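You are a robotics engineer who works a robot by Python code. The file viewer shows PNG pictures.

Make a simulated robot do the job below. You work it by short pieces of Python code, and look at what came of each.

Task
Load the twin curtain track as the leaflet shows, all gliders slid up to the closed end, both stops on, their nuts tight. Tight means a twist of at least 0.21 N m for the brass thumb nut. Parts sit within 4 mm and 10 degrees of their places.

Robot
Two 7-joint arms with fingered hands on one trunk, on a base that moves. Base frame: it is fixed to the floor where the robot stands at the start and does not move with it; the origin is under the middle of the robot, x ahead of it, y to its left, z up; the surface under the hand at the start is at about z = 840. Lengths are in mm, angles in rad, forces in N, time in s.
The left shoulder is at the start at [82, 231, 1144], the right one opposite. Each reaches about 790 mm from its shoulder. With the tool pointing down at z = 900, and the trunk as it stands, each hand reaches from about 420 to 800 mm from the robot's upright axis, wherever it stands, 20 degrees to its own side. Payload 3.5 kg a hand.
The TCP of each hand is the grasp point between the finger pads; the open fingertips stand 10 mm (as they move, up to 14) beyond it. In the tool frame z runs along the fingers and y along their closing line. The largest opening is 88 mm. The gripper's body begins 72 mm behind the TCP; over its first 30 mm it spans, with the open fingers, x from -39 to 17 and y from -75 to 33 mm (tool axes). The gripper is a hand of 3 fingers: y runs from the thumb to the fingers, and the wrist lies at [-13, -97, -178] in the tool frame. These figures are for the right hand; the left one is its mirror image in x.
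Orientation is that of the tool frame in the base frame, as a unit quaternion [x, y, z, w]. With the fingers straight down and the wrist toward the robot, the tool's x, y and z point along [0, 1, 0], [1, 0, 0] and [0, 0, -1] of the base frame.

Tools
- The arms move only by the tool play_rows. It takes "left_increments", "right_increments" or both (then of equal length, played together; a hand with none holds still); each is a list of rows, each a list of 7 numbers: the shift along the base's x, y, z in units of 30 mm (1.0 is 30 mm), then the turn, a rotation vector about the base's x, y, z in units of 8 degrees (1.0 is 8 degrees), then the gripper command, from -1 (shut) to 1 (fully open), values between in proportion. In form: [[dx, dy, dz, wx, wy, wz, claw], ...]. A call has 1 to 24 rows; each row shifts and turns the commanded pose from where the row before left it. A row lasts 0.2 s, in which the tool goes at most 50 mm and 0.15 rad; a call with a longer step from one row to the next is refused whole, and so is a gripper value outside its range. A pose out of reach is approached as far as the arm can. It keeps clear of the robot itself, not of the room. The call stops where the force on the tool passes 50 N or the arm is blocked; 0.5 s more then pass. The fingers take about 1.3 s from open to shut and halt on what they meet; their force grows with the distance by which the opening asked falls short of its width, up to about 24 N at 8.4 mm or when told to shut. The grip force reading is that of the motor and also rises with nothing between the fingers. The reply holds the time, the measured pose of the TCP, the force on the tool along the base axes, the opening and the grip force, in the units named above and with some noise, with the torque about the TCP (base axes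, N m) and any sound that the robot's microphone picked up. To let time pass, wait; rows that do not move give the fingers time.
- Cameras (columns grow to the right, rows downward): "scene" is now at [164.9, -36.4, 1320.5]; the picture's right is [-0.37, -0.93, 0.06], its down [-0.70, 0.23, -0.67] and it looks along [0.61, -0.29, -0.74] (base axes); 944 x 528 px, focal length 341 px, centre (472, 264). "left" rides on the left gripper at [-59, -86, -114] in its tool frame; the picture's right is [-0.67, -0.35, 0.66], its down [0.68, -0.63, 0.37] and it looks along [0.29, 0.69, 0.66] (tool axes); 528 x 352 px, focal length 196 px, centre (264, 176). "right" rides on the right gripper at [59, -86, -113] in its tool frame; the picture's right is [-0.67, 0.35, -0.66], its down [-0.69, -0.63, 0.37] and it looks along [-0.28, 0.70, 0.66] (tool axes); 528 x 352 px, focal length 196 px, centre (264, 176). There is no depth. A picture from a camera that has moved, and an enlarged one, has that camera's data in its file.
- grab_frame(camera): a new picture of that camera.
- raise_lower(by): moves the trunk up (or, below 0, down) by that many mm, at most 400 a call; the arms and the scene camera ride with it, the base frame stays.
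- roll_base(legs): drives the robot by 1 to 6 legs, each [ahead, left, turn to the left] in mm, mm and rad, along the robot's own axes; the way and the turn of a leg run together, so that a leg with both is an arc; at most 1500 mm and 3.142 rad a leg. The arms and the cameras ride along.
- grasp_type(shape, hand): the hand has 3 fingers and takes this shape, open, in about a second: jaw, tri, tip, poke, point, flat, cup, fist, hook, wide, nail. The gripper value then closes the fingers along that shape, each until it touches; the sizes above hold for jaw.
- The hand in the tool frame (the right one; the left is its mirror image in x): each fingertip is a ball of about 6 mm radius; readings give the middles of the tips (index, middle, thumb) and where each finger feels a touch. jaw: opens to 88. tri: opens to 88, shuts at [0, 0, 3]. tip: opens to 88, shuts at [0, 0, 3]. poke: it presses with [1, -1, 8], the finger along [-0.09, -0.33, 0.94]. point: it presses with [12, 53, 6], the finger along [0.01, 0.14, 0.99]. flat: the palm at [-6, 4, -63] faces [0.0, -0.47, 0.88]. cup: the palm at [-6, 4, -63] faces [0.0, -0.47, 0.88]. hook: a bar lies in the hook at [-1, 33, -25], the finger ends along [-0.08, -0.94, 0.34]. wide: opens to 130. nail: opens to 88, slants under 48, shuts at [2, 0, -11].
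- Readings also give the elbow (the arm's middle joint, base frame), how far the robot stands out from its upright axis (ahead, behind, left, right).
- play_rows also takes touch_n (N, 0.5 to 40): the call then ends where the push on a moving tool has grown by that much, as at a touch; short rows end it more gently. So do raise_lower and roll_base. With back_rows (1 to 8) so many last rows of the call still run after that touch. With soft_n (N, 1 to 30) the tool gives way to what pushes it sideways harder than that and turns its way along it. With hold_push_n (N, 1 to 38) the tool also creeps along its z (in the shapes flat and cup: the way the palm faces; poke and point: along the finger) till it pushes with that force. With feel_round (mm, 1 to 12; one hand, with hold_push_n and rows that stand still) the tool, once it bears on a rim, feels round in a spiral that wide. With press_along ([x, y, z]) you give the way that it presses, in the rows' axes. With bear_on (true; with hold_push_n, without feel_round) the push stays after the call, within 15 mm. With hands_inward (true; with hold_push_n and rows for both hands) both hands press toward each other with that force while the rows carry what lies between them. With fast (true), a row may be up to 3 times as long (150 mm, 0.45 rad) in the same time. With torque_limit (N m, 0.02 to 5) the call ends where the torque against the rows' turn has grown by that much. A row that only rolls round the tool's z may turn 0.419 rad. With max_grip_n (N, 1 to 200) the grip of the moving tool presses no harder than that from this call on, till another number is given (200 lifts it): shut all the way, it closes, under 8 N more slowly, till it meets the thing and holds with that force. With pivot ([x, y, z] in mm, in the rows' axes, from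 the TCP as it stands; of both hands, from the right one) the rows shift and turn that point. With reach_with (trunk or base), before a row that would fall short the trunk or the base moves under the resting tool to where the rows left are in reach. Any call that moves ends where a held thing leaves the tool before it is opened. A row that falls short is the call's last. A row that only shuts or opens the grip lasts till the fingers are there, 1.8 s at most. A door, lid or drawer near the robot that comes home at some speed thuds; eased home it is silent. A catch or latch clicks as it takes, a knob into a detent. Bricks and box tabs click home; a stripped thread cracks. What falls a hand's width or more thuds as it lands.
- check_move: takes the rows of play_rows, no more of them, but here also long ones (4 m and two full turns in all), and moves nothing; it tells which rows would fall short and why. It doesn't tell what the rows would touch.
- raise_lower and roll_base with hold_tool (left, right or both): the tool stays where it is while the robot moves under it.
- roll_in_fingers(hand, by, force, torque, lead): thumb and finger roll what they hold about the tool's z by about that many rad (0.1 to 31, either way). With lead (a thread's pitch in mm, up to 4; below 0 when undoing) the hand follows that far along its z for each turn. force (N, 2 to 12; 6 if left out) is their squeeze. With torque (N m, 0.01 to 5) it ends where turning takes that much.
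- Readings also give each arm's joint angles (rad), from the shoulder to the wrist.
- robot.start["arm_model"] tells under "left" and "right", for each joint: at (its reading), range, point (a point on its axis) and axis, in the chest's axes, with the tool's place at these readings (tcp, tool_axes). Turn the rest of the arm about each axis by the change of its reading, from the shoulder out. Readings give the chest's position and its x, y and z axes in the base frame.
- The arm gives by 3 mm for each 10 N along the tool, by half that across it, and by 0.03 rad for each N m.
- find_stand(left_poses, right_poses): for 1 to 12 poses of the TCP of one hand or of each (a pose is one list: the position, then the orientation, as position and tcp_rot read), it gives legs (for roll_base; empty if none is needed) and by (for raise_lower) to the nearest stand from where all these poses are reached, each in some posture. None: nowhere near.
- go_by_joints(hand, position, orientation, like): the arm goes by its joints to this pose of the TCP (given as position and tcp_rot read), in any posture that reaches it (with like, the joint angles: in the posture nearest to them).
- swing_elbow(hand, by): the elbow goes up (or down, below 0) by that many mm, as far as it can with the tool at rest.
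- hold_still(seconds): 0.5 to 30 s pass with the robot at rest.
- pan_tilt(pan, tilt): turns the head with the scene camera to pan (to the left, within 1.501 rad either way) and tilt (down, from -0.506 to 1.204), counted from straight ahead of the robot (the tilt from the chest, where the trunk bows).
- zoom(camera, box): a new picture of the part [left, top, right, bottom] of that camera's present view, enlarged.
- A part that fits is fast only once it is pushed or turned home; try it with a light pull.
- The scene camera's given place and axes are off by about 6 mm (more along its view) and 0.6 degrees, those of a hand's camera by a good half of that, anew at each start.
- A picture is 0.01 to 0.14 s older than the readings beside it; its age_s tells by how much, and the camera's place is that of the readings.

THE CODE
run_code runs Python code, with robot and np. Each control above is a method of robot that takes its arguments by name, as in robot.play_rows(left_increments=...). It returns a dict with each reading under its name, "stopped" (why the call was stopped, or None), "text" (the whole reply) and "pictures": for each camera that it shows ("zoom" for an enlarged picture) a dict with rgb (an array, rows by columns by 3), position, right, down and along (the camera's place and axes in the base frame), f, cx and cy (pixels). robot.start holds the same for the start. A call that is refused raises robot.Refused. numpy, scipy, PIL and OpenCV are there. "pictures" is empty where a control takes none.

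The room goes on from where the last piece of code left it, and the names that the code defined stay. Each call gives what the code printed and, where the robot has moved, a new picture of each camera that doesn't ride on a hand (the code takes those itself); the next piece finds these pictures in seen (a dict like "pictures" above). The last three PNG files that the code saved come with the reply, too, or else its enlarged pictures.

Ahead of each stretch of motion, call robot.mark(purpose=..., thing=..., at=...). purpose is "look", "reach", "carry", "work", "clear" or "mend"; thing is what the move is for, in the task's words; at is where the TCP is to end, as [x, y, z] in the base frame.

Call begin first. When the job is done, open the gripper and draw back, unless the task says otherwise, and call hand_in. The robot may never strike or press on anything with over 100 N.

Request:
begin()

```text
The code runs in /workdir/runs/start0.
time_s: 0.0
left_position: [486.2, -61.1, 1187.9]
left_tcp_rot: [0.707, 0.707, 0.0, -0.002]
left_ft_force: [-0.2, -0.3, -1.0]
left_wrist_torque: [0.02, -0.03, 0.02]
left_width: 87.6
left_grasp_force: 0.0
left_shape: jaw
left_fingertips: [[-5.3, 48.8, 1.9], [8.6, 49.9, 3.1], [-0.5, -50.3, 2.0]]
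left_joint angles: [2.255, 0.588, -1.251, 1.503, 2.147, -2.016, 2.073]
left_elbow: [337.8, 231.1, 1305.6]
right_position: [335.2, -414.1, 1105.3]
right_tcp_rot: [0.707, 0.707, 0.0, -0.001]
right_ft_force: [-0.6, -0.2, -0.1]
right_wrist_torque: [0.02, 0.04, 0.01]
right_width: 87.7
right_grasp_force: 0.1
right_shape: jaw
right_fingertips: [[5.1, 48.8, 1.5], [-9.0, 49.5, 2.7], [-0.3, -49.5, 1.2]]
right_joint angles: [-0.661, 1.503, 1.415, 2.232, 2.231, -1.751, 1.042]
right_elbow: [8.6, -536.5, 1149.0]
trunk travel left (down, up): [-200.0, 255.0]
robot x, y, heading: [-0.2, -2.2, -0.001]
stands out: [551.0, 230.0, 304.0, 608.0]
chest position: [24.3, -1.3, 1121.9]
chest axes: [[0.9849, 0.0003, -0.1732], [0.0, 1.0, 0.0018], [0.1732, -0.0017, 0.9849]]
head pan, tilt: [-0.386, 0.67]
at 0 s; pictures: scene
```

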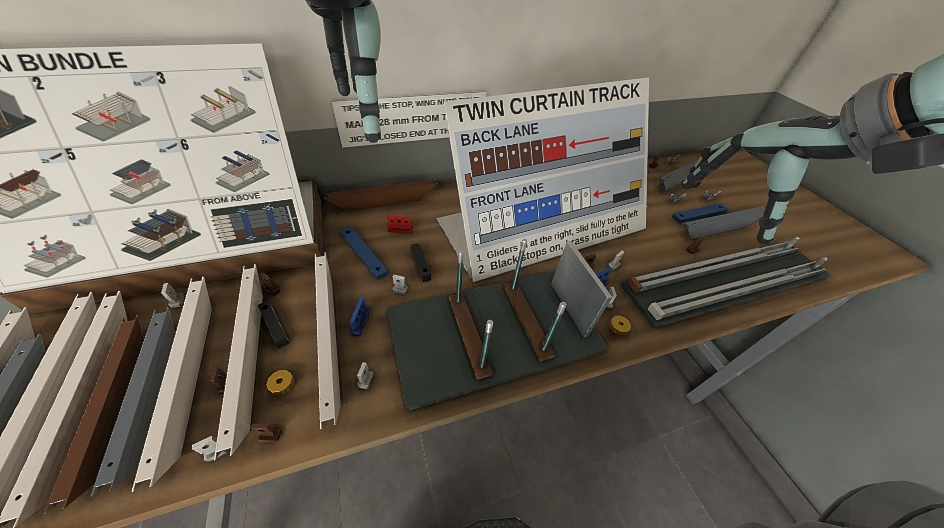

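```python
from PIL import Image
import json
print(robot.start.keys())
print(robot.start['arm_model'])
def save(p,name,scale=1):
    im=Image.fromarray(np.asarray(p['rgb']).astype(np.uint8))
    if scale!=1: im=im.resize((int(im.width*scale),int(im.height*scale)),Image.LANCZOS)
    im.save(name)
def Z(box,name,cam='scene'):
    r=robot.zoom(camera=cam,box=box); p=r['pictures']['zoom']; save(p,name); return p
z1=Z([440,70,670,290],'z1.png')
z2=Z([600,200,850,340],'z2.png')
z3=Z([640,130,800,270],'z3.png')
print(z1['rgb'].shape,{k:v for k,v in z1.items() if k!='rgb'})
```

```text
dict_keys(['stopped', 'text', 'time_s', 'left_position', 'left_tcp_rot', 'left_ft_force', 'left_wrist_torque', 'left_width', 'left_grasp_force', 'left_shape', 'left_fingertips', 'left_joint angles', 'left_elbow', 'right_position', 'right_tcp_rot', 'right_ft_force', 'right_wrist_torque', 'right_width', 'right_grasp_force', 'right_shape', 'right_fingertips', 'right_joint angles', 'right_elbow', 'trunk travel left (down, up)', 'robot x, y, heading', 'stands out', 'chest position', 'chest axes', 'head pan, tilt', 'pictures', 'arm_model'])
{'left': {'at': [2.25549, 0.5887, -1.2507, 1.50255, 2.14658, -2.0162, 2.07363], 'range': [[-1.15192, 2.96706], [-0.40143, 2.56563], [-2.56563, 2.56563], [0.03491, 2.51327], [-2.86234, 2.86234], [-2.86234, 2.86234], [-3.00197, 3.00197]], 'point': [[37.1, 175.0, 0.5], [52.5, 232.8, 31.5], [119.5, 241.3, 91.6], [275.9, 232.4, 235.5], [302.8, 147.2, 270.3], [314.5, -43.9, 304.2], [354.7, -44.0, 266.7]], 'axis': [[0.0004, -0.9559, -0.2939], [-0.6344, -0.2274, 0.7388], [-0.7409, -0.0938, -0.665], [0.6715, -0.089, -0.7356], [-0.0603, 0.9829, -0.174], [-0.8832, 0.4165, -0.2157], [-0.732, 0.0016, 0.6814]], 'slides': [False, False, False, False, False, False, False], 'tcp': [440.9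, -57.0, 146.0], 'tool_axes': [[-0.0002, 1.0, -0.0026], [0.9847, 0.0007, 0.1745], [0.1745, -0.0025, -0.9847]]}, 'right': {'at': [-0.66131, 1.50325, 1.41564, 2.23228, 2.23105, -1.75144, 1.04266], 'range': [[-1.15192, 2.96706], [-0.40143, 2.56563], [-2.56563, 2.56563], [0.03491, 2.51327], [-2.86234, 2.86234], [-2.86234, 2.86234], [-3.00197, 3.00197]], 'point': [[37.0, -171.0, 1.1], [24.8, -237.2, 5.2], [4.8, -325.3, 5.8], [-21.9, -535.2, 27.6], [47.2, -516.2, 91.4], [178.9, -422.9, 199.7], [219.1, -423.0, 162.2]], 'axis': [[-0.001, -0.9548, 0.2972], [-0.7905, 0.1828, 0.5845], [-0.221, -0.9753, 0.0061], [-0.6927, 0.1613, 0.7029], [0.6775, 0.4799, 0.5575], [0.8759, -0.4355, 0.2077], [0.732, -0.0012, -0.6813]], 'slides': [False, False, False, False, False, False, False], 'tcp': [305.3, -410.6, 41.5], 'tool_axes': [[-0.0005, 1.0, -0.0023], [0.9847, 0.0009, 0.1745], [0.1745, -0.0021, -0.9847]]}}
(528, 944, 3) {'position': array([ 164.9,  -36.4, 1320.5]), 'right': array([-0.37  , -0.9268,  0.0635]), 'down': array([-0.7032,  0.2348, -0.6711]), 'along': array([ 0.6071, -0.293 , -0.7387]), 'f': 818.8, 'cx': 272.8, 'cy': 465.6, 'age_s': 0.095}
at 0 s; pictures: z1.png, z2.png, z3.png
```

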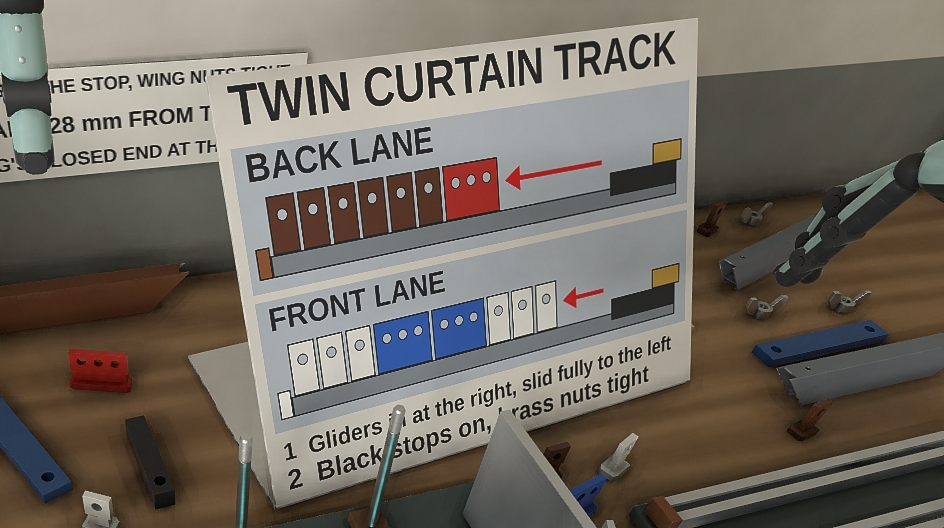

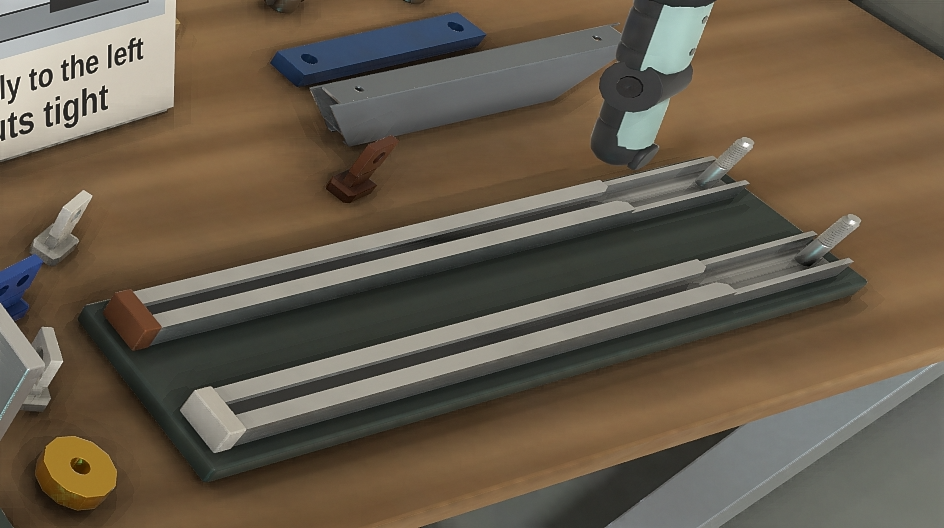

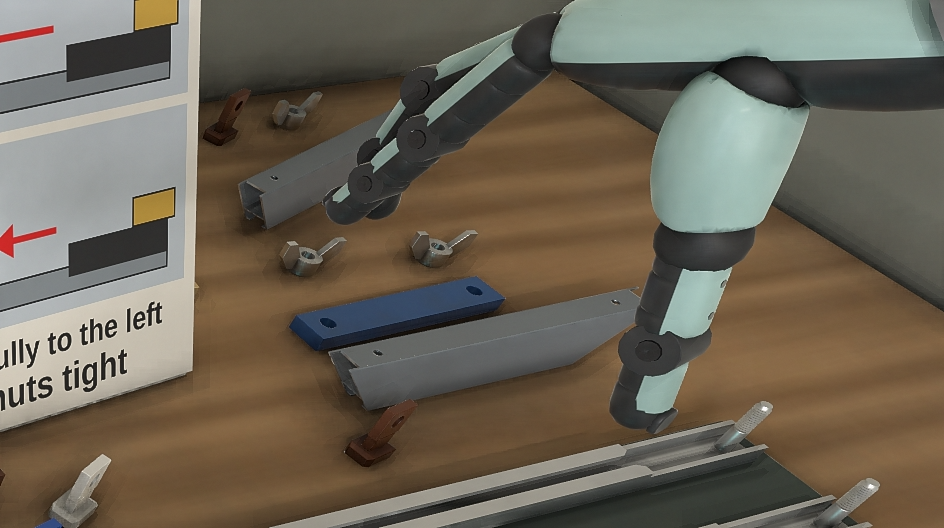

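```python
z4=Z([320,180,520,310],'z1.png')
z5=Z([140,270,420,470],'z2.png')
z6=Z([540,230,680,350],'z3.png')
```

```text
at 0 s; pictures: z1.png, z2.png, z3.png
```

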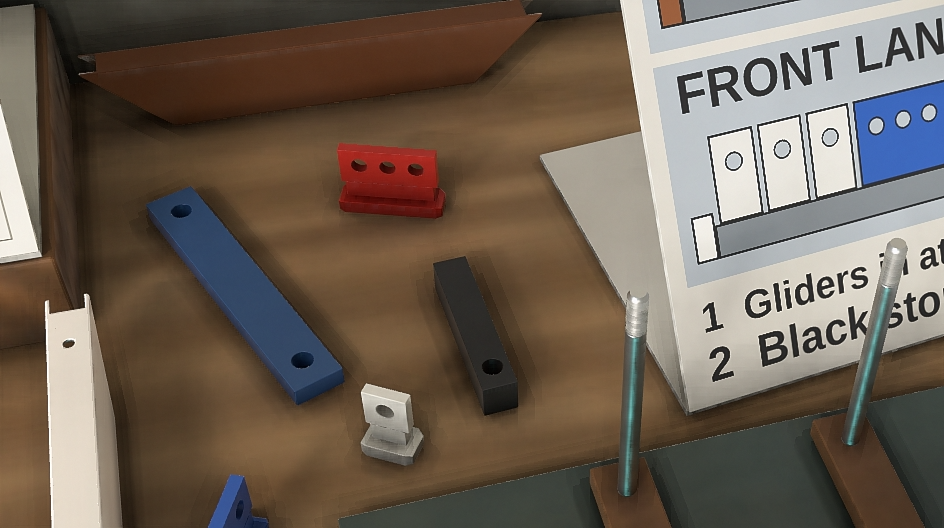

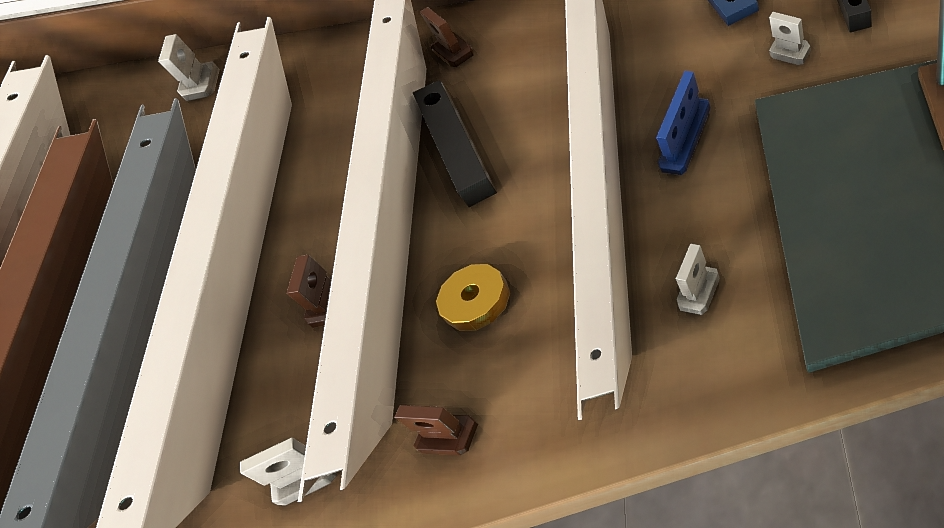

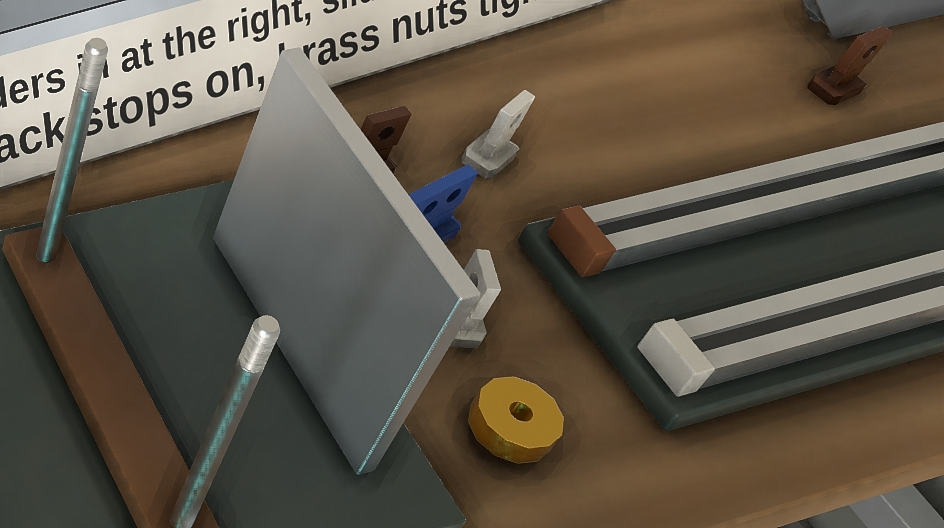

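```python
def ray(p,u,v):
    d=np.array(p['along'])+np.array(p['right'])*(u-p['cx'])/p['f']+np.array(p['down'])*(v-p['cy'])/p['f']
    return np.array(p['position'],float),d/np.linalg.norm(d)
def onz(p,u,v,z=840):
    o,d=ray(p,u,v); return o+d*(z-o[2])/d[2]
def proj(p,X):
    X=np.asarray(X,float)-np.array(p['position']); w=X@np.array(p['along'])
    return np.stack([p['cx']+p['f']*(X@np.array(p['right']))/w,p['cy']+p['f']*(X@np.array(p['down']))/w],-1)
S0=robot.start['pictures']['scene']
np.set_printoptions(precision=1,suppress=True,linewidth=160)
for n,(u,v) in dict(w1=(176,301),w2=(210,452),w3=(365,382),w4=(400,289),w5=(615,265),w6=(609,303),b1=(272,288),b2=(221,386),b3=(272,435),b4=(591,265),b5=(692,249),b6=(654,165),red=(399,229),bl1=(360,322),bl2=(603,279),s1=(421,264),s2=(275,325),n1=(281,383),n2=(619,327)).items():
    print(n,onz(S0,u,v,843))
for n,(u,v) in dict(capB=(133,320),capF=(213,420),studB=(710,182),studF=(808,262),lipB=(615,200),lipF=(715,275),c1=(80,315),c2=(207,478),c3=(868,283)).items():
    print(n,onz(z2,u,v,852))
L=robot.grab_frame(camera='left')['pictures']['left'];R=robot.grab_frame(camera='right')['pictures']['right']
save(L,'l.png',2);save(R,'r.png',2)
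print({k:v for k,v in L.items() if k!='rgb'});print({k:v for k,v in R.items() if k!='rgb'})
```

```text
w1 [634.3 259.2 843. ]
w2 [372.8 189.7 843. ]
w3 [396.2   1.6 843. ]
w4 [542.5 -84.2 843. ]
w5 [ 465.8 -491.6  843. ]
w6 [ 393.5 -422.2  843. ]
b1 [614.2 118.4 843. ]
b2 [457.3 183.8 843. ]
b3 [367.3 121.6 843. ]
b4 [ 481.2 -445.5  843. ]
b5 [ 450.3 -680.1  843. ]
b6 [ 739.4 -837.2  843. ]
red [ 694.8 -119.4  843. ]
bl1 [497.8  -8.4 843. ]
bl2 [ 443.6 -446.3  843. ]
s1 [ 587.7 -135.   843. ]
s2 [535.6 115.1 843. ]
n1 [434.3 109.3 843. ]
n2 [ 346.6 -407.4  843. ]
capB [ 407.  -487.7  852. ]
capF [ 346.8 -483.5  852. ]
studB [ 379.1 -875.8  852. ]
studF [ 318.5 -868.9  852. ]
lipB [ 387.  -807.3  852. ]
lipF [ 329.2 -808.7  852. ]
c1 [ 418.2 -464.4  852. ]
c2 [ 323.1 -458.6  852. ]
c3 [ 297.3 -885.9  852. ]
{'position': array([ 401.1, -121.3, 1299.9]), 'right': array([-0.3, -0.7, -0.7]), 'down': array([-0.6,  0.7, -0.4]), 'along': array([ 0.7,  0.3, -0.7]), 'f': 195.9, 'cx': 264.0, 'cy': 176.0, 'age_s': 0.084}
{'position': array([ 249.6, -356.5, 1220.9]), 'right': array([ 0.3, -0.7,  0.7]), 'down': array([-0.6, -0.7, -0.4]), 'along': array([ 0.7, -0.3, -0.7]), 'f': 195.9, 'cx': 264.0, 'cy': 176.0, 'age_s': 0.075}
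at 0 s; pictures: l.png, r.png
```

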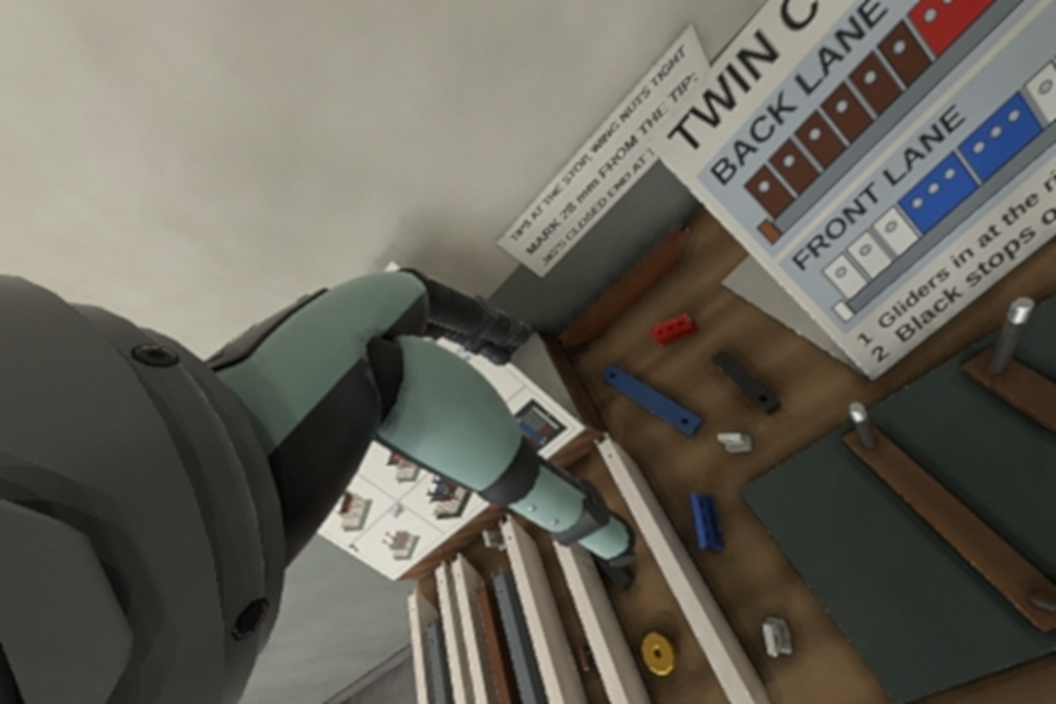

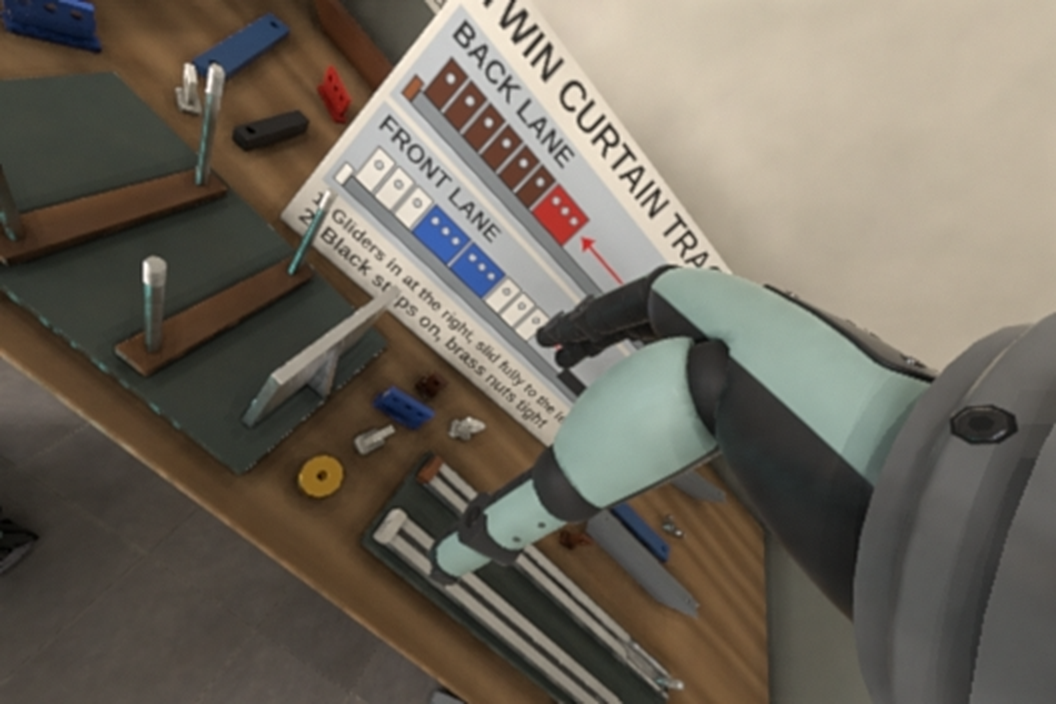

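```python
za=Z([745,228,845,288],'z1.png')
zb=Z([340,262,430,302],'z2.png')
zc=Z([335,290,395,400],'z3.png')
print(za['f'],zb['f'],zc['f'])
```

```text
3002.4 3578.6 1637.7
at 0 s; pictures: z1.png, z2.png, z3.png
```

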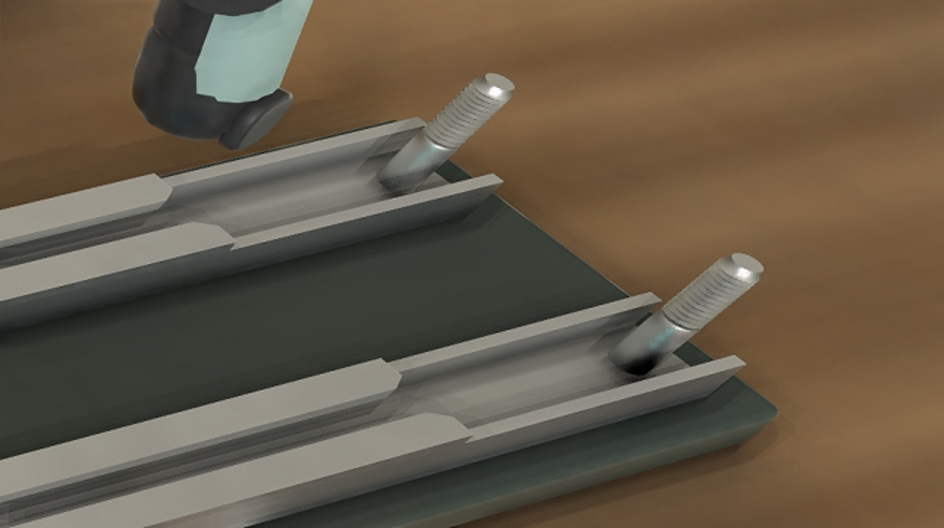

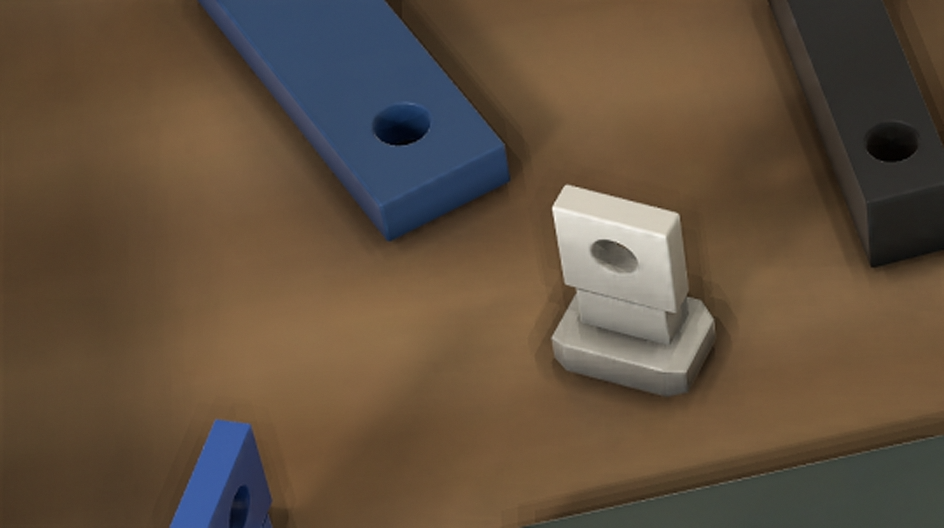

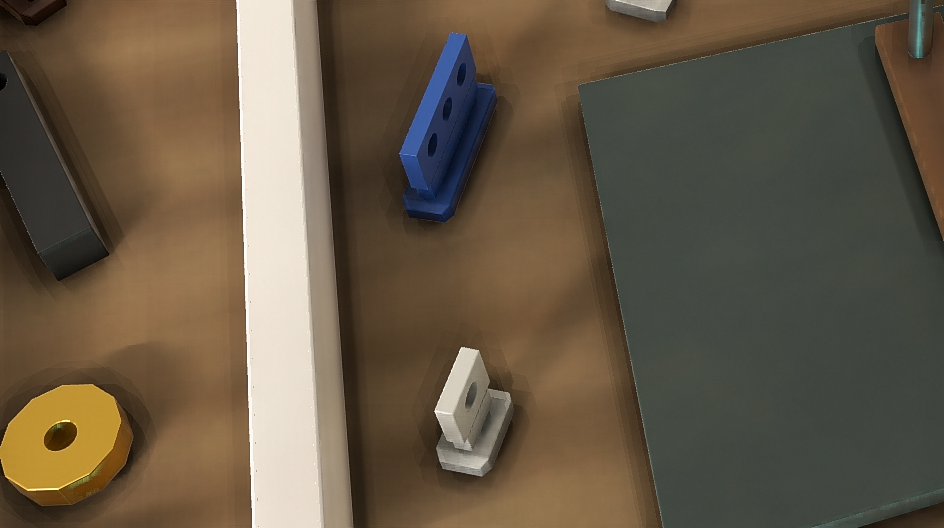

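```python
zl1=Z([320,150,410,240],'z1.png','left')
zl2=Z([300,230,420,350],'z2.png','left')
zr1=Z([140,170,260,280],'z3.png','right')
print(zl1['rgb'].shape,zl1['f'],zr1['f'])
```

```text
(352, 528, 3) 766.3 627.0
at 0 s; pictures: z1.png, z2.png, z3.png
```

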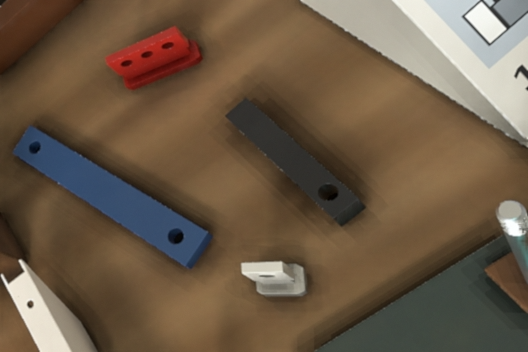

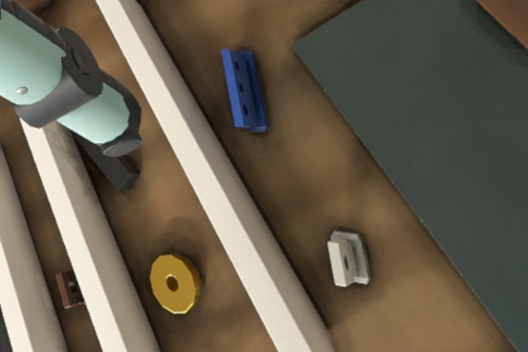

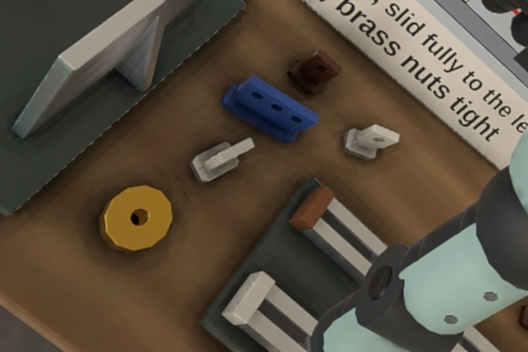

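```python
def tri(obs):
    A=np.zeros((3,3));b=np.zeros(3)
    for p,u,v in obs:
        o,d=ray(p,u,v);M=np.eye(3)-np.outer(d,d);A+=M;b+=M@o
    X=np.linalg.solve(A,b)
    res=[np.linalg.norm((np.eye(3)-np.outer(ray(p,u,v)[1],ray(p,u,v)[1]))@(X-ray(p,u,v)[0])) for p,u,v in obs]
    return X,np.array(res)
print('stop hole',tri([(z4,492,367),(zl1,328,192)]))
print('blue hole',tri([(z4,302,360),(zl1,176,237)]))
print('blue hole2',tri([(z4,181,211),(zl1,35,147)]))
print('nut1',tri([(z5,470,292),(zl2,173,284)]))
print('nut2',tri([(z6,521,411),(zr1,139,217)]))
print('jig corner',tri([(zc,579,86),(zl2,293,46)]))
print('w4 hole',tri([(zb,614,256),(zl1,263,273)]))
for n,(u,v) in dict(a=(554,358),b=(564,368),c=(668,395),d=(687,391),e=(715,342)).items(): print(n,onz(zb,u,v,840))
for z in (865,870,875):
    print(z,[onz(zb,u,v,z) for u,v in [(553,204),(567,185),(681,212),(671,232)]])
# table edge
for u,v in [(90,528),(400,440),(700,345),(930,268),(780,92),(640,130)]: print('edge',onz(S0,u,v,840))
```

```text
stop hole (array([ 571.5, -136.1,  842.4]), array([1.6, 1.6]))
blue hole (array([607.1, -56.9, 837.8]), array([1.7, 1.7]))
blue hole2 (array([725.7, -20.2, 836.7]), array([2.1, 2.1]))
nut1 (array([437. , 110.7, 846.6]), array([0.4, 0.4]))
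nut2 (array([ 348. , -404.5,  857. ]), array([2.2, 2.2]))
jig corner (array([513.3, -54. , 839.9]), array([1.2, 1.2]))
w4 hole (array([555.2, -83.1, 850.8]), array([2.4, 2.4]))
a [544.7 -71.8 840. ]
b [542.1 -72.8 840. ]
c [531.1 -87.6 840. ]
d [530.9 -90.7 840. ]
e [539.3 -97.7 840. ]
865 [array([556.1, -76.9, 865. ]), array([559.3, -80. , 865. ]), array([547.8, -96.1, 865. ]), array([544.1, -93.5, 865. ])]
870 [array([551.8, -76.5, 870. ]), array([555. , -79.5, 870. ]), array([543.6, -95.5, 870. ]), array([540. , -92.9, 870. ])]
875 [array([547.5, -76. , 875. ]), array([550.7, -79. , 875. ]), array([539.4, -94.8, 875. ]), array([535.8, -92.3, 875. ])]
edge [337.4 298.5 840. ]
edge [306. -26. 840.]
edge [ 273.2 -517.5  840. ]
edge [  239.2 -1151.2   840. ]
edge [ 1043.9 -1784.3   840. ]
edge [ 923.8 -947.4  840. ]
at 0 s; pictures: none, as the robot has not moved
```

```python
import time
from scipy.spatial.transform import Rotation as Ro
from scipy.optimize import least_squares
AM=robot.start['arm_model']
def fk(hand,q,full=False):
    m=AM[hand];R=np.eye(3);t=np.zeros(3);pts=[];axs=[]
    for i in range(7):
        a=np.array(m['axis'][i]);a=a/np.linalg.norm(a);p=np.array(m['point'][i])
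        pts.append(R@p+t);axs.append(R@a)
        Ri=Ro.from_rotvec(a*(q[i]-m['at'][i])).as_matrix()
        t=R@(p-Ri@p)+t;R=R@Ri
    P=R@np.array(m['tcp'])+t;T=R@np.array(m['tool_axes']).T
    return (P,T,np.array(pts),np.array(axs)) if full else (P,T)
st=robot.start
CP=np.array(st['chest position']);CA=np.array(st['chest axes']).T
for h in ('left','right'):
    P,T=fk(h,st[h+'_joint angles']);print(CP+CA@P,(CA@T).round(2))
def Rdown(yaw):  # yaw: direction of tool y (thumb->fingers) from base +x
    c,s=np.cos(yaw),np.sin(yaw)
    return np.array([[-s,c,0],[c,s,0],[0,0,-1.]]).T
def quat(R): return Ro.from_matrix(R).as_quat().tolist()
print(quat(Rdown(0)))
t=time.time()
r=robot.find_stand(right_poses=[[355,-840,870]+quat(Rdown(-0.07)),[390,-560,870]+quat(Rdown(-0.07)),[330,-560,870]+quat(Rdown(-0.07))])
print(r['text'],time.time()-t)
r=robot.check_move(right_increments=[[120/30,150/30,-230/30,0,0,0,1]]);print(r['text'])
print(r.keys())
```

```text
[ 483.6  -58.6 1188.7] [[ 0.  1.  0.]
 [ 1. -0.  0.]
 [ 0.  0. -1.]]
[ 332.2 -411.9 1109.1] [[-0.  1.  0.]
 [ 1.  0.  0.]
 [ 0.  0. -1.]]
[0.7071067811865475, 0.7071067811865475, 0.0, 0.0]
legs: [[-75.0, -225.0, 0.0]]
by: -100.0 0.4275047779083252
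every row is in reach
right fingertips at the last pose, as now bent (base frame): [[503.0, -258.0, 876.0], [504.0, -272.0, 875.0], [404.0, -263.0, 877.0]]
dict_keys(['stopped', 'text', 'every row is in reach', 'right fingertips at the last pose, as now bent (base frame)', 'pictures'])
at 0 s; pictures: scene
```

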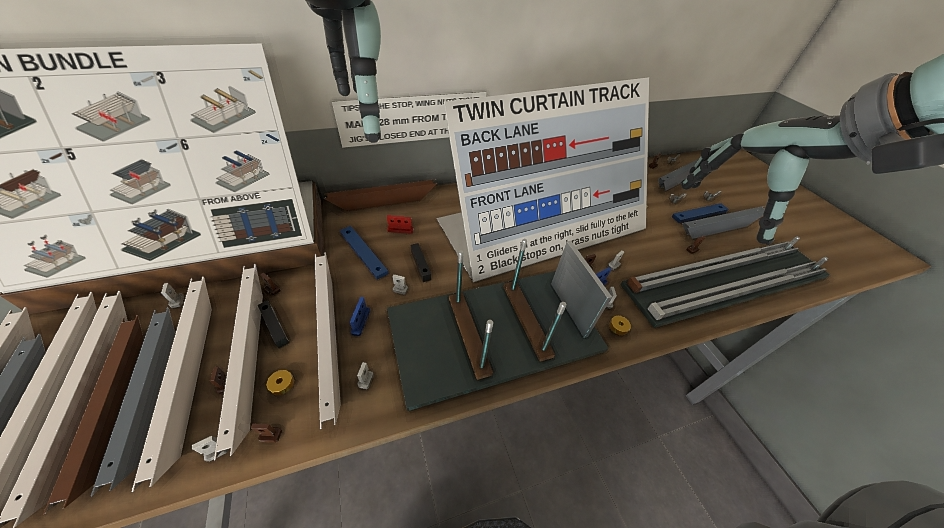

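```python
import cv2,pickle,os
os.makedirs('db',exist_ok=True)
DB=[]
SIZE={'scene':(944,528),'left':(528,352),'right':(528,352)}
def mosaic(cam,k=4,box=None,tag=''):
    """whole view (or box) at k times the resolution, as one picture dict"""
    W,H=SIZE[cam]
    r0=robot.grab_frame(camera=cam);p0=r0['pictures'][cam]
    l,t,rr,b=box if box else (0,0,W,H)
    out=np.zeros((int((b-t)*k),int((rr-l)*k),3),np.uint8)
    tw,th=W/k,H/k
    nx=int(np.ceil((rr-l)/tw-1e-6));ny=int(np.ceil((b-t)/th-1e-6))
    f=p0['f']*k;cx=(p0['cx']-l)*k;cy=(p0['cy']-t)*k
    poses=[p0]
    for j in range(ny):
        for i in range(nx):
            x0=min(l+i*tw,W-tw);y0=min(t+j*th,H-th)
            p=robot.zoom(camera=cam,box=[x0,y0,x0+tw,y0+th])['pictures']['zoom']
            s=f/p['f']
            M=np.array([[s,0,cx-s*p['cx']+0.5*(s-1)],[0,s,cy-s*p['cy']+0.5*(s-1)]])
            im=cv2.warpAffine(np.asarray(p['rgb']),M,(out.shape[1],out.shape[0]),flags=cv2.INTER_LINEAR,borderMode=cv2.BORDER_REPLICATE)
            m=cv2.warpAffine(np.ones(p['rgb'].shape[:2],np.uint8),M,(out.shape[1],out.shape[0]),flags=cv2.INTER_NEAREST)
            out[m>0]=im[m>0];poses.append(p)
    d=dict(rgb=out,f=f,cx=cx,cy=cy,cam=cam,tag=tag)
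    for kk in ('position','right','down','along'): d[kk]=np.mean([np.array(q[kk]) for q in poses],0)
    d['sd']=np.std([np.array(q['position']) for q in poses],0)
    return d,r0
t=time.time()
M0,r0=mosaic('scene',4,tag='start');print(time.time()-t,M0['sd'],r0.keys())
ML0,_=mosaic('left',4);MR0,_=mosaic('right',4);print(ML0['sd'],MR0['sd'],time.time()-t)
def ortho(p,xr,yr,z=840,s=1.0):
    xs=np.arange(xr[1],xr[0],-1/s);ys=np.arange(yr[1],yr[0],-1/s)
    Y,X=np.meshgrid(ys,xs);P=np.stack([X,Y,np.full_like(X,z)],-1)
    uv=(proj(p,P)-0.5).astype(np.float32)
    return cv2.remap(p['rgb'],uv[...,0],uv[...,1],cv2.INTER_LINEAR)
def grid(im,xr,yr,s,step=100):
    im=im.copy()
    for x in range(int(np.ceil(xr[0]/step)*step),int(xr[1]),step):
        v=int((xr[1]-x)*s);cv2.line(im,(0,v),(im.shape[1],v),(255,255,0),1);cv2.putText(im,str(x),(2,v-2),0,0.45,(255,255,0),1)
    for y in range(int(np.ceil(yr[0]/step)*step),int(yr[1]),step):
        u=int((yr[1]-y)*s);cv2.line(im,(u,0),(u,im.shape[0]),(255,255,0),1);cv2.putText(im,str(y),(u+2,14),0,0.45,(255,255,0),1)
    return im
Image.fromarray(grid(ortho(M0,(220,860),(-1000,350),840,1.3),(220,860),(-1000,350),1.3)).save('o.png')
for u,v in [(690,365),(810,500),(695,402),(215,520)]: print(onz(S0,u,v,0))
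```

```text
34.53893041610718 [0. 0. 0.] dict_keys(['stopped', 'text', 'taken', 'pictures'])
[0. 0. 0.] [0. 0. 0.] 63.27976846694946
[  404.2 -1237.4     0. ]
[ -119.8 -1251.2     0. ]
[  275.1 -1132.2     0. ]
[531.5 558.6   0. ]
at 0 s; pictures: o.png
```

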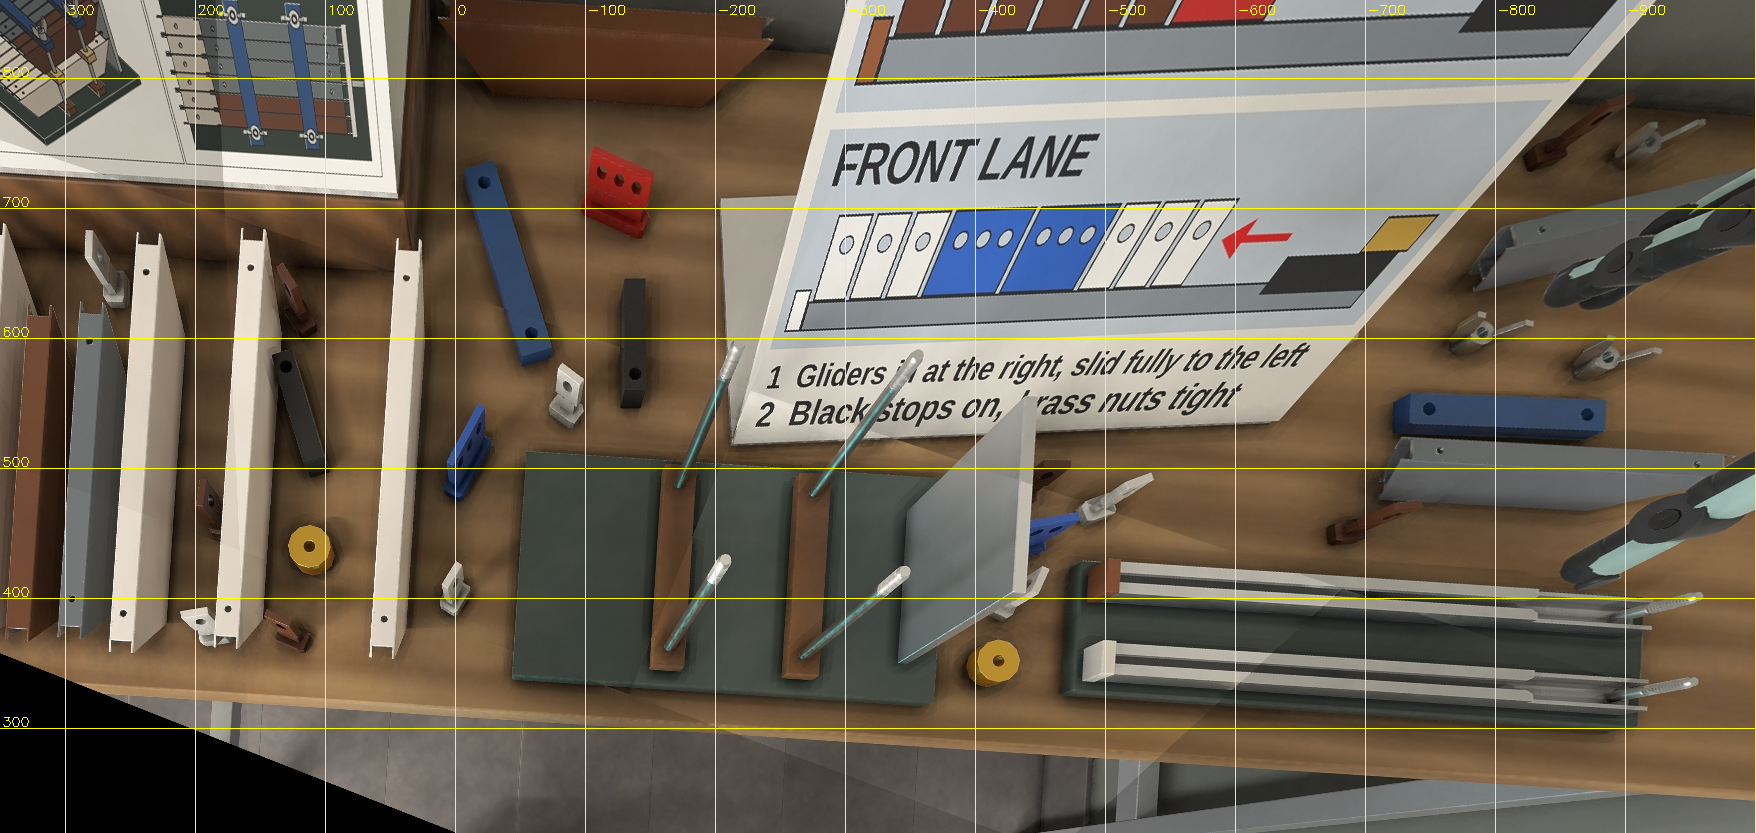

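```python
def ik(hand,P,R,q0,CP=CP,CA=CA,n=60):
    lo,hi=np.array(AM[hand]['range']).T
    Pc=CA.T@(np.array(P)-CP);Rc=CA.T@R;q=np.array(q0,float);mid=(lo+hi)/2
    for it in range(n):
        p,T,pts,axs=fk(hand,q,True)
        e=np.r_[(Pc-p)/300,Ro.from_matrix(Rc@T.T).as_rotvec()]
        J=np.r_[np.cross(axs,p-pts).T/300,axs.T]
        Ji=J.T@np.linalg.inv(J@J.T+0.003*np.eye(6))
        g=-((q-mid)/((hi-lo)/2))**3*0.15
        dq=Ji@e+(np.eye(7)-np.linalg.pinv(J)@J)@g
        m=np.abs(dq).max()
        if m>0.3:dq*=0.3/m
        q=np.clip(q+dq,lo,hi)
    p,T,pts,axs=fk(hand,q,True)
    err=np.linalg.norm(Pc-p)+300*np.linalg.norm(Ro.from_matrix(Rc@T.T).as_rotvec())
    return q,err,np.min(np.minimum(q-lo,hi-q)),CP+CA@pts[3]
q0=st['right_joint angles']
t=time.time()
for yaw in (-90,-45,0,45,90):
    print('yaw',yaw,' cols y=',list(range(200,-651,-100)))
    for x in (750,650,550,450,350):
        row=[]
        for y in range(200,-651,-100):
            q,e,m,el=ik('right',[x,y,865],Rdown(np.radians(yaw)),q0,n=30)
            row.append('%4.2f'%m if e<3 else '  - ')
        print(x,' '.join(row))
print(time.time()-t)
```

```text
yaw -90  cols y= [200, 100, 0, -100, -200, -300, -400, -500, -600]
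750   -    -    -    -    -    -    -    -    - 
650   -    -    -    -    -    -    -    -    - 
550   -    -    -    -    -    -    -    -    - 
450   -    -    -    -    -    -    -  0.05 0.11
350   -    -    -    -    -    -    -  0.10 0.49
yaw -45  cols y= [200, 100, 0, -100, -200, -300, -400, -500, -600]
750   -    -    -    -    -    -    -    -    - 
650   -    -    -    -    -    -    -    -    - 
550   -    -    -    -    -    -    -  0.03   - 
450   -    -    -    -    -    -  0.17 0.32 0.85
350   -    -    -    -    -    -  0.08 0.27 0.57
yaw 0  cols y= [200, 100, 0, -100, -200, -300, -400, -500, -600]
750   -    -    -    -    -    -    -    -    - 
650   -    -    -    -    -    -    -    -    - 
550   -    -    -    -    -    -  0.05   -  1.00
450   -    -    -    -    -  0.17 0.36 0.70 1.07
350   -    -    -    -    -    -  0.15 0.43 0.80
yaw 45  cols y= [200, 100, 0, -100, -200, -300, -400, -500, -600]
750   -    -    -    -    -    -    -    -    - 
650   -    -    -    -    -    -    -    -    - 
550   -    -    -    -    -    -    -  0.78   - 
450   -    -    -    -  0.00 0.05 0.71 0.70 0.68
350   -    -    -    -  0.09 0.17 0.42 0.68 0.56
yaw 90  cols y= [200, 100, 0, -100, -200, -300, -400, -500, -600]
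750   -    -    -    -    -    -    -    -    - 
650   -    -    -    -    -    -    -    -    - 
550   -    -    -    -    -    -    -    -    - 
450   -    -    -    -    -  0.50 0.34 0.23   - 
350   -    -    -    -  0.26 0.42 0.35 0.19 0.05
8.253328323364258
at 0 s; pictures: none, as the robot has not moved
```

```python
def rotm(a,t):
    K=np.array([[0,-a[2],a[1]],[a[2],0,-a[0]],[-a[1],a[0],0]]);return np.eye(3)+np.sin(t)*K+(1-np.cos(t))*K@K
AX={h:np.array(AM[h]['axis'])/np.linalg.norm(AM[h]['axis'],axis=1)[:,None] for h in AM}
PT={h:np.array(AM[h]['point']) for h in AM}
def fk(hand,q,full=False):
    m=AM[hand];R=np.eye(3);t=np.zeros(3);pts=[];axs=[]
    for i in range(7):
        a=AX[hand][i];p=PT[hand][i]
        pts.append(R@p+t);axs.append(R@a)
        Ri=rotm(a,q[i]-m['at'][i]);t=R@(p-Ri@p)+t;R=R@Ri
    P=R@np.array(m['tcp'])+t;T=R@np.array(m['tool_axes']).T
    return (P,T,np.array(pts),np.array(axs)) if full else (P,T)
def ik(hand,P,R,q0,CP=CP,CA=CA,n=80):
    lo,hi=np.array(AM[hand]['range']).T
    Pc=CA.T@(np.array(P)-CP);Rc=CA.T@R;q=np.array(q0,float);mid=(lo+hi)/2
    for it in range(n):
        p,T,pts,axs=fk(hand,q,True)
        e=np.r_[(Pc-p)/300,Ro.from_matrix(Rc@T.T).as_rotvec()]
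        J=np.r_[np.cross(axs,p-pts).T/300,axs.T]
        Ji=J.T@np.linalg.inv(J@J.T+0.0005*np.eye(6))
        g=-((q-mid)/((hi-lo)/2))**5*0.1*(it<n-15)
        dq=Ji@e+(np.eye(7)-np.linalg.pinv(J)@J)@g
        m=np.abs(dq).max()
        if m>0.2:dq*=0.2/m
        q=np.clip(q+dq,lo,hi)
    p,T,pts,axs=fk(hand,q,True)
    err=np.linalg.norm(Pc-p)+300*np.linalg.norm(Ro.from_matrix(Rc@T.T).as_rotvec())
    return q,err,np.min(np.minimum(q-lo,hi-q)),CP+CA@pts[3]
P0=np.array(st['right_position'])
t=time.time()
for yaw in (-90,-45,0,45,90):
    print('yaw',yaw,' cols y=',list(range(100,-651,-100)))
    for x in (750,650,550,450,350):
        row=[]
        for y in range(100,-651,-100):
            d=(np.array([x,y,868])-P0)/30
            tx=robot.check_move(right_increments=[[*d,0,0,yaw/8,1]])['text']
            ok='Y' if 'every row is in reach' in tx else 'n'
            q,e,m,el=ik('right',[x,y,868],Rdown(np.radians(yaw)),q0,n=60)
            row.append(ok+('%4.2f'%m if e<3 else '  - '))
        print(x,' '.join(row))
    if time.time()-t>200:break
print(time.time()-t,tx)
```

```text
yaw -90  cols y= [100, 0, -100, -200, -300, -400, -500, -600]
750 n  -  n  -  n  -  n  -  n  -  n  -  n  -  n  - 
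650 n  -  n  -  n  -  Y  -  Y  -  Y  -  Y  -  n  - 
550 n  -  n  -  n  -  Y  -  Y  -  Y  -  Y  -  Y  - 
450 n  -  n  -  n  -  n  -  n  -  Y  -  Y0.07 Y0.12
350 n  -  n  -  n  -  n  -  n  -  n  -  Y0.10 Y0.48
yaw -45  cols y= [100, 0, -100, -200, -300, -400, -500, -600]
750 n  -  n  -  n  -  n  -  n  -  n  -  n  -  n  - 
650 n  -  Y  -  Y  -  Y  -  Y  -  Y  -  Y  -  Y  - 
550 Y  -  Y  -  Y  -  Y  -  Y  -  Y  -  Y0.03 Y  - 
450 n  -  n  -  n  -  n  -  Y  -  Y0.18 Y0.32 Y0.34
350 n  -  n  -  n  -  n  -  n0.00 Y0.07 Y0.27 Y0.57
yaw 0  cols y= [100, 0, -100, -200, -300, -400, -500, -600]
750 n  -  n  -  Y  -  Y  -  Y  -  n  -  n  -  n  - 
650 Y  -  Y  -  Y  -  Y  -  Y  -  Y  -  Y  -  n  - 
550 Y  -  Y  -  Y  -  Y  -  Y  -  Y0.06 Y  -  Y  - 
450 n  -  n  -  n  -  Y  -  Y0.17 Y0.36 Y0.70 Y1.07
350 n  -  n  -  n  -  n  -  n  -  Y0.14 Y0.43 Y0.80
yaw 45  cols y= [100, 0, -100, -200, -300, -400, -500, -600]
750 n  -  n  -  n  -  n  -  n  -  n  -  n  -  n  - 
650 Y  -  Y  -  Y  -  Y  -  Y  -  Y  -  n  -  n  - 
550 Y  -  Y  -  Y  -  Y  -  Y  -  Y  -  Y0.74 n  - 
450 n  -  Y  -  Y  -  Y0.02 Y0.10 Y0.71 Y0.69 Y0.66
350 n  -  n  -  n  -  Y0.08 Y0.16 Y0.41 Y0.68 Y0.56
yaw 90  cols y= [100, 0, -100, -200, -300, -400, -500, -600]
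750 n  -  n  -  n  -  n  -  n  -  n  -  n  -  n  - 
650 n  -  n  -  Y  -  Y  -  n  -  n  -  n  -  n  - 
550 Y  -  Y  -  Y  -  Y  -  Y  -  Y  -  n  -  n  - 
450 Y  -  Y  -  Y  -  Y  -  Y0.50 Y0.35 Y0.24 n  - 
350 n  -  n  -  Y  -  Y0.26 Y0.42 Y0.36 Y0.20 Y0.06
104.070467710495 every row is in reach
right fingertips at the last pose, as now bent (base frame): [[343.0, -550.0, 869.0], [357.0, -549.0, 868.0], [348.0, -649.0, 870.0]]
at 0 s; pictures: scene
```

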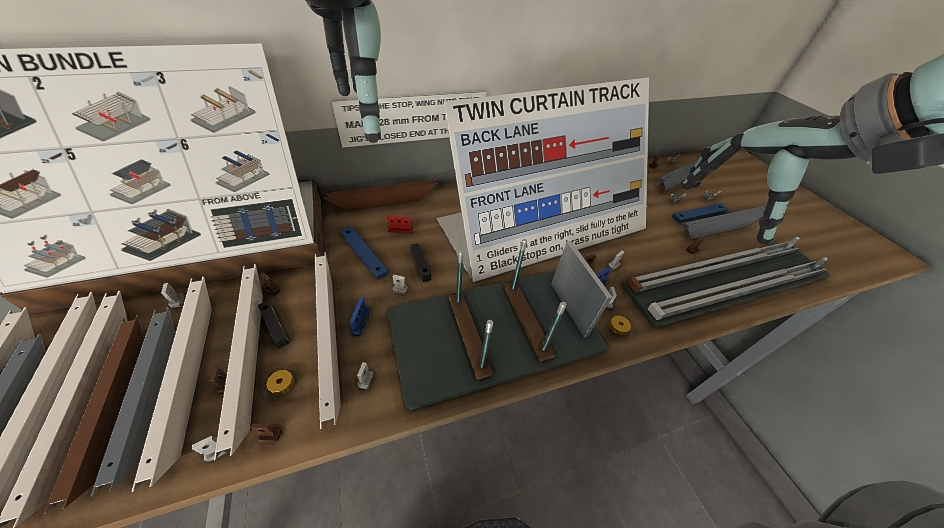

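```python
from PIL import ImageDraw
def crop(p,X,half=40,out=400,marks=None):
    """picture dict of a square of +-half mm round the 3D point X"""
    uv=proj(p,X);d=(np.array(X)-p['position'])@np.array(p['along']);h=half*p['f']/d
    s=out/(2*h);x0,y0=uv-h
    M=np.array([[s,0,-s*x0+0.5*(s-1)],[0,s,-s*y0+0.5*(s-1)]])
    im=cv2.warpAffine(np.asarray(p['rgb']),M,(out,out),flags=cv2.INTER_CUBIC)
    q={k:p[k] for k in ('position','right','down','along')};q.update(rgb=im,f=p['f']*s,cx=(p['cx']-x0)*s,cy=(p['cy']-y0)*s)
    return q
def sheet(ps,name,cols=4,labels=None,gamma=1.0):
    h,w=ps[0]['rgb'].shape[:2];rows=(len(ps)+cols-1)//cols
    im=np.zeros((rows*h,cols*w,3),np.uint8)
    for i,p in enumerate(ps):
        a=p['rgb'].copy()
        if gamma!=1:a=(255*(a/255.)**gamma).astype(np.uint8)
        if labels:cv2.putText(a,str(labels[i]),(4,18),0,0.6,(255,255,0),1)
        im[i//cols*h:(i//cols+1)*h,i%cols*w:(i%cols+1)*w]=a
    Image.fromarray(im).save(name)
G=dict(w1=[634.3,259.2],w2=[372.8,189.7],w3=[396.2,1.6],w4=[542.7,-84.7],w5=[465.8,-491.6],w6=[393.5,-422.2],b1=[614.2,118.4],b2=[457.3,183.8],b3=[367.3,121.6],b4=[481.2,-445.5],b5=[450.3,-680.1],b6=[739.4,-837.2],red=[694.8,-119.4],bl1=[497.8,-8.4],bl2=[443.6,-446.3])
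C0={n:crop(M0,G[n]+[858],40,400) for n in G}
ks=list(G)
sheet([C0[n] for n in ks[:8]],'a.png',4,ks[:8],0.7);sheet([C0[n] for n in ks[8:]],'b.png',4,ks[8:],0.7)
Image.fromarray(MR0['rgb']).resize((1584,1056)).save('c.png')
```

```text
at 0 s; pictures: a.png, b.png, c.png
```

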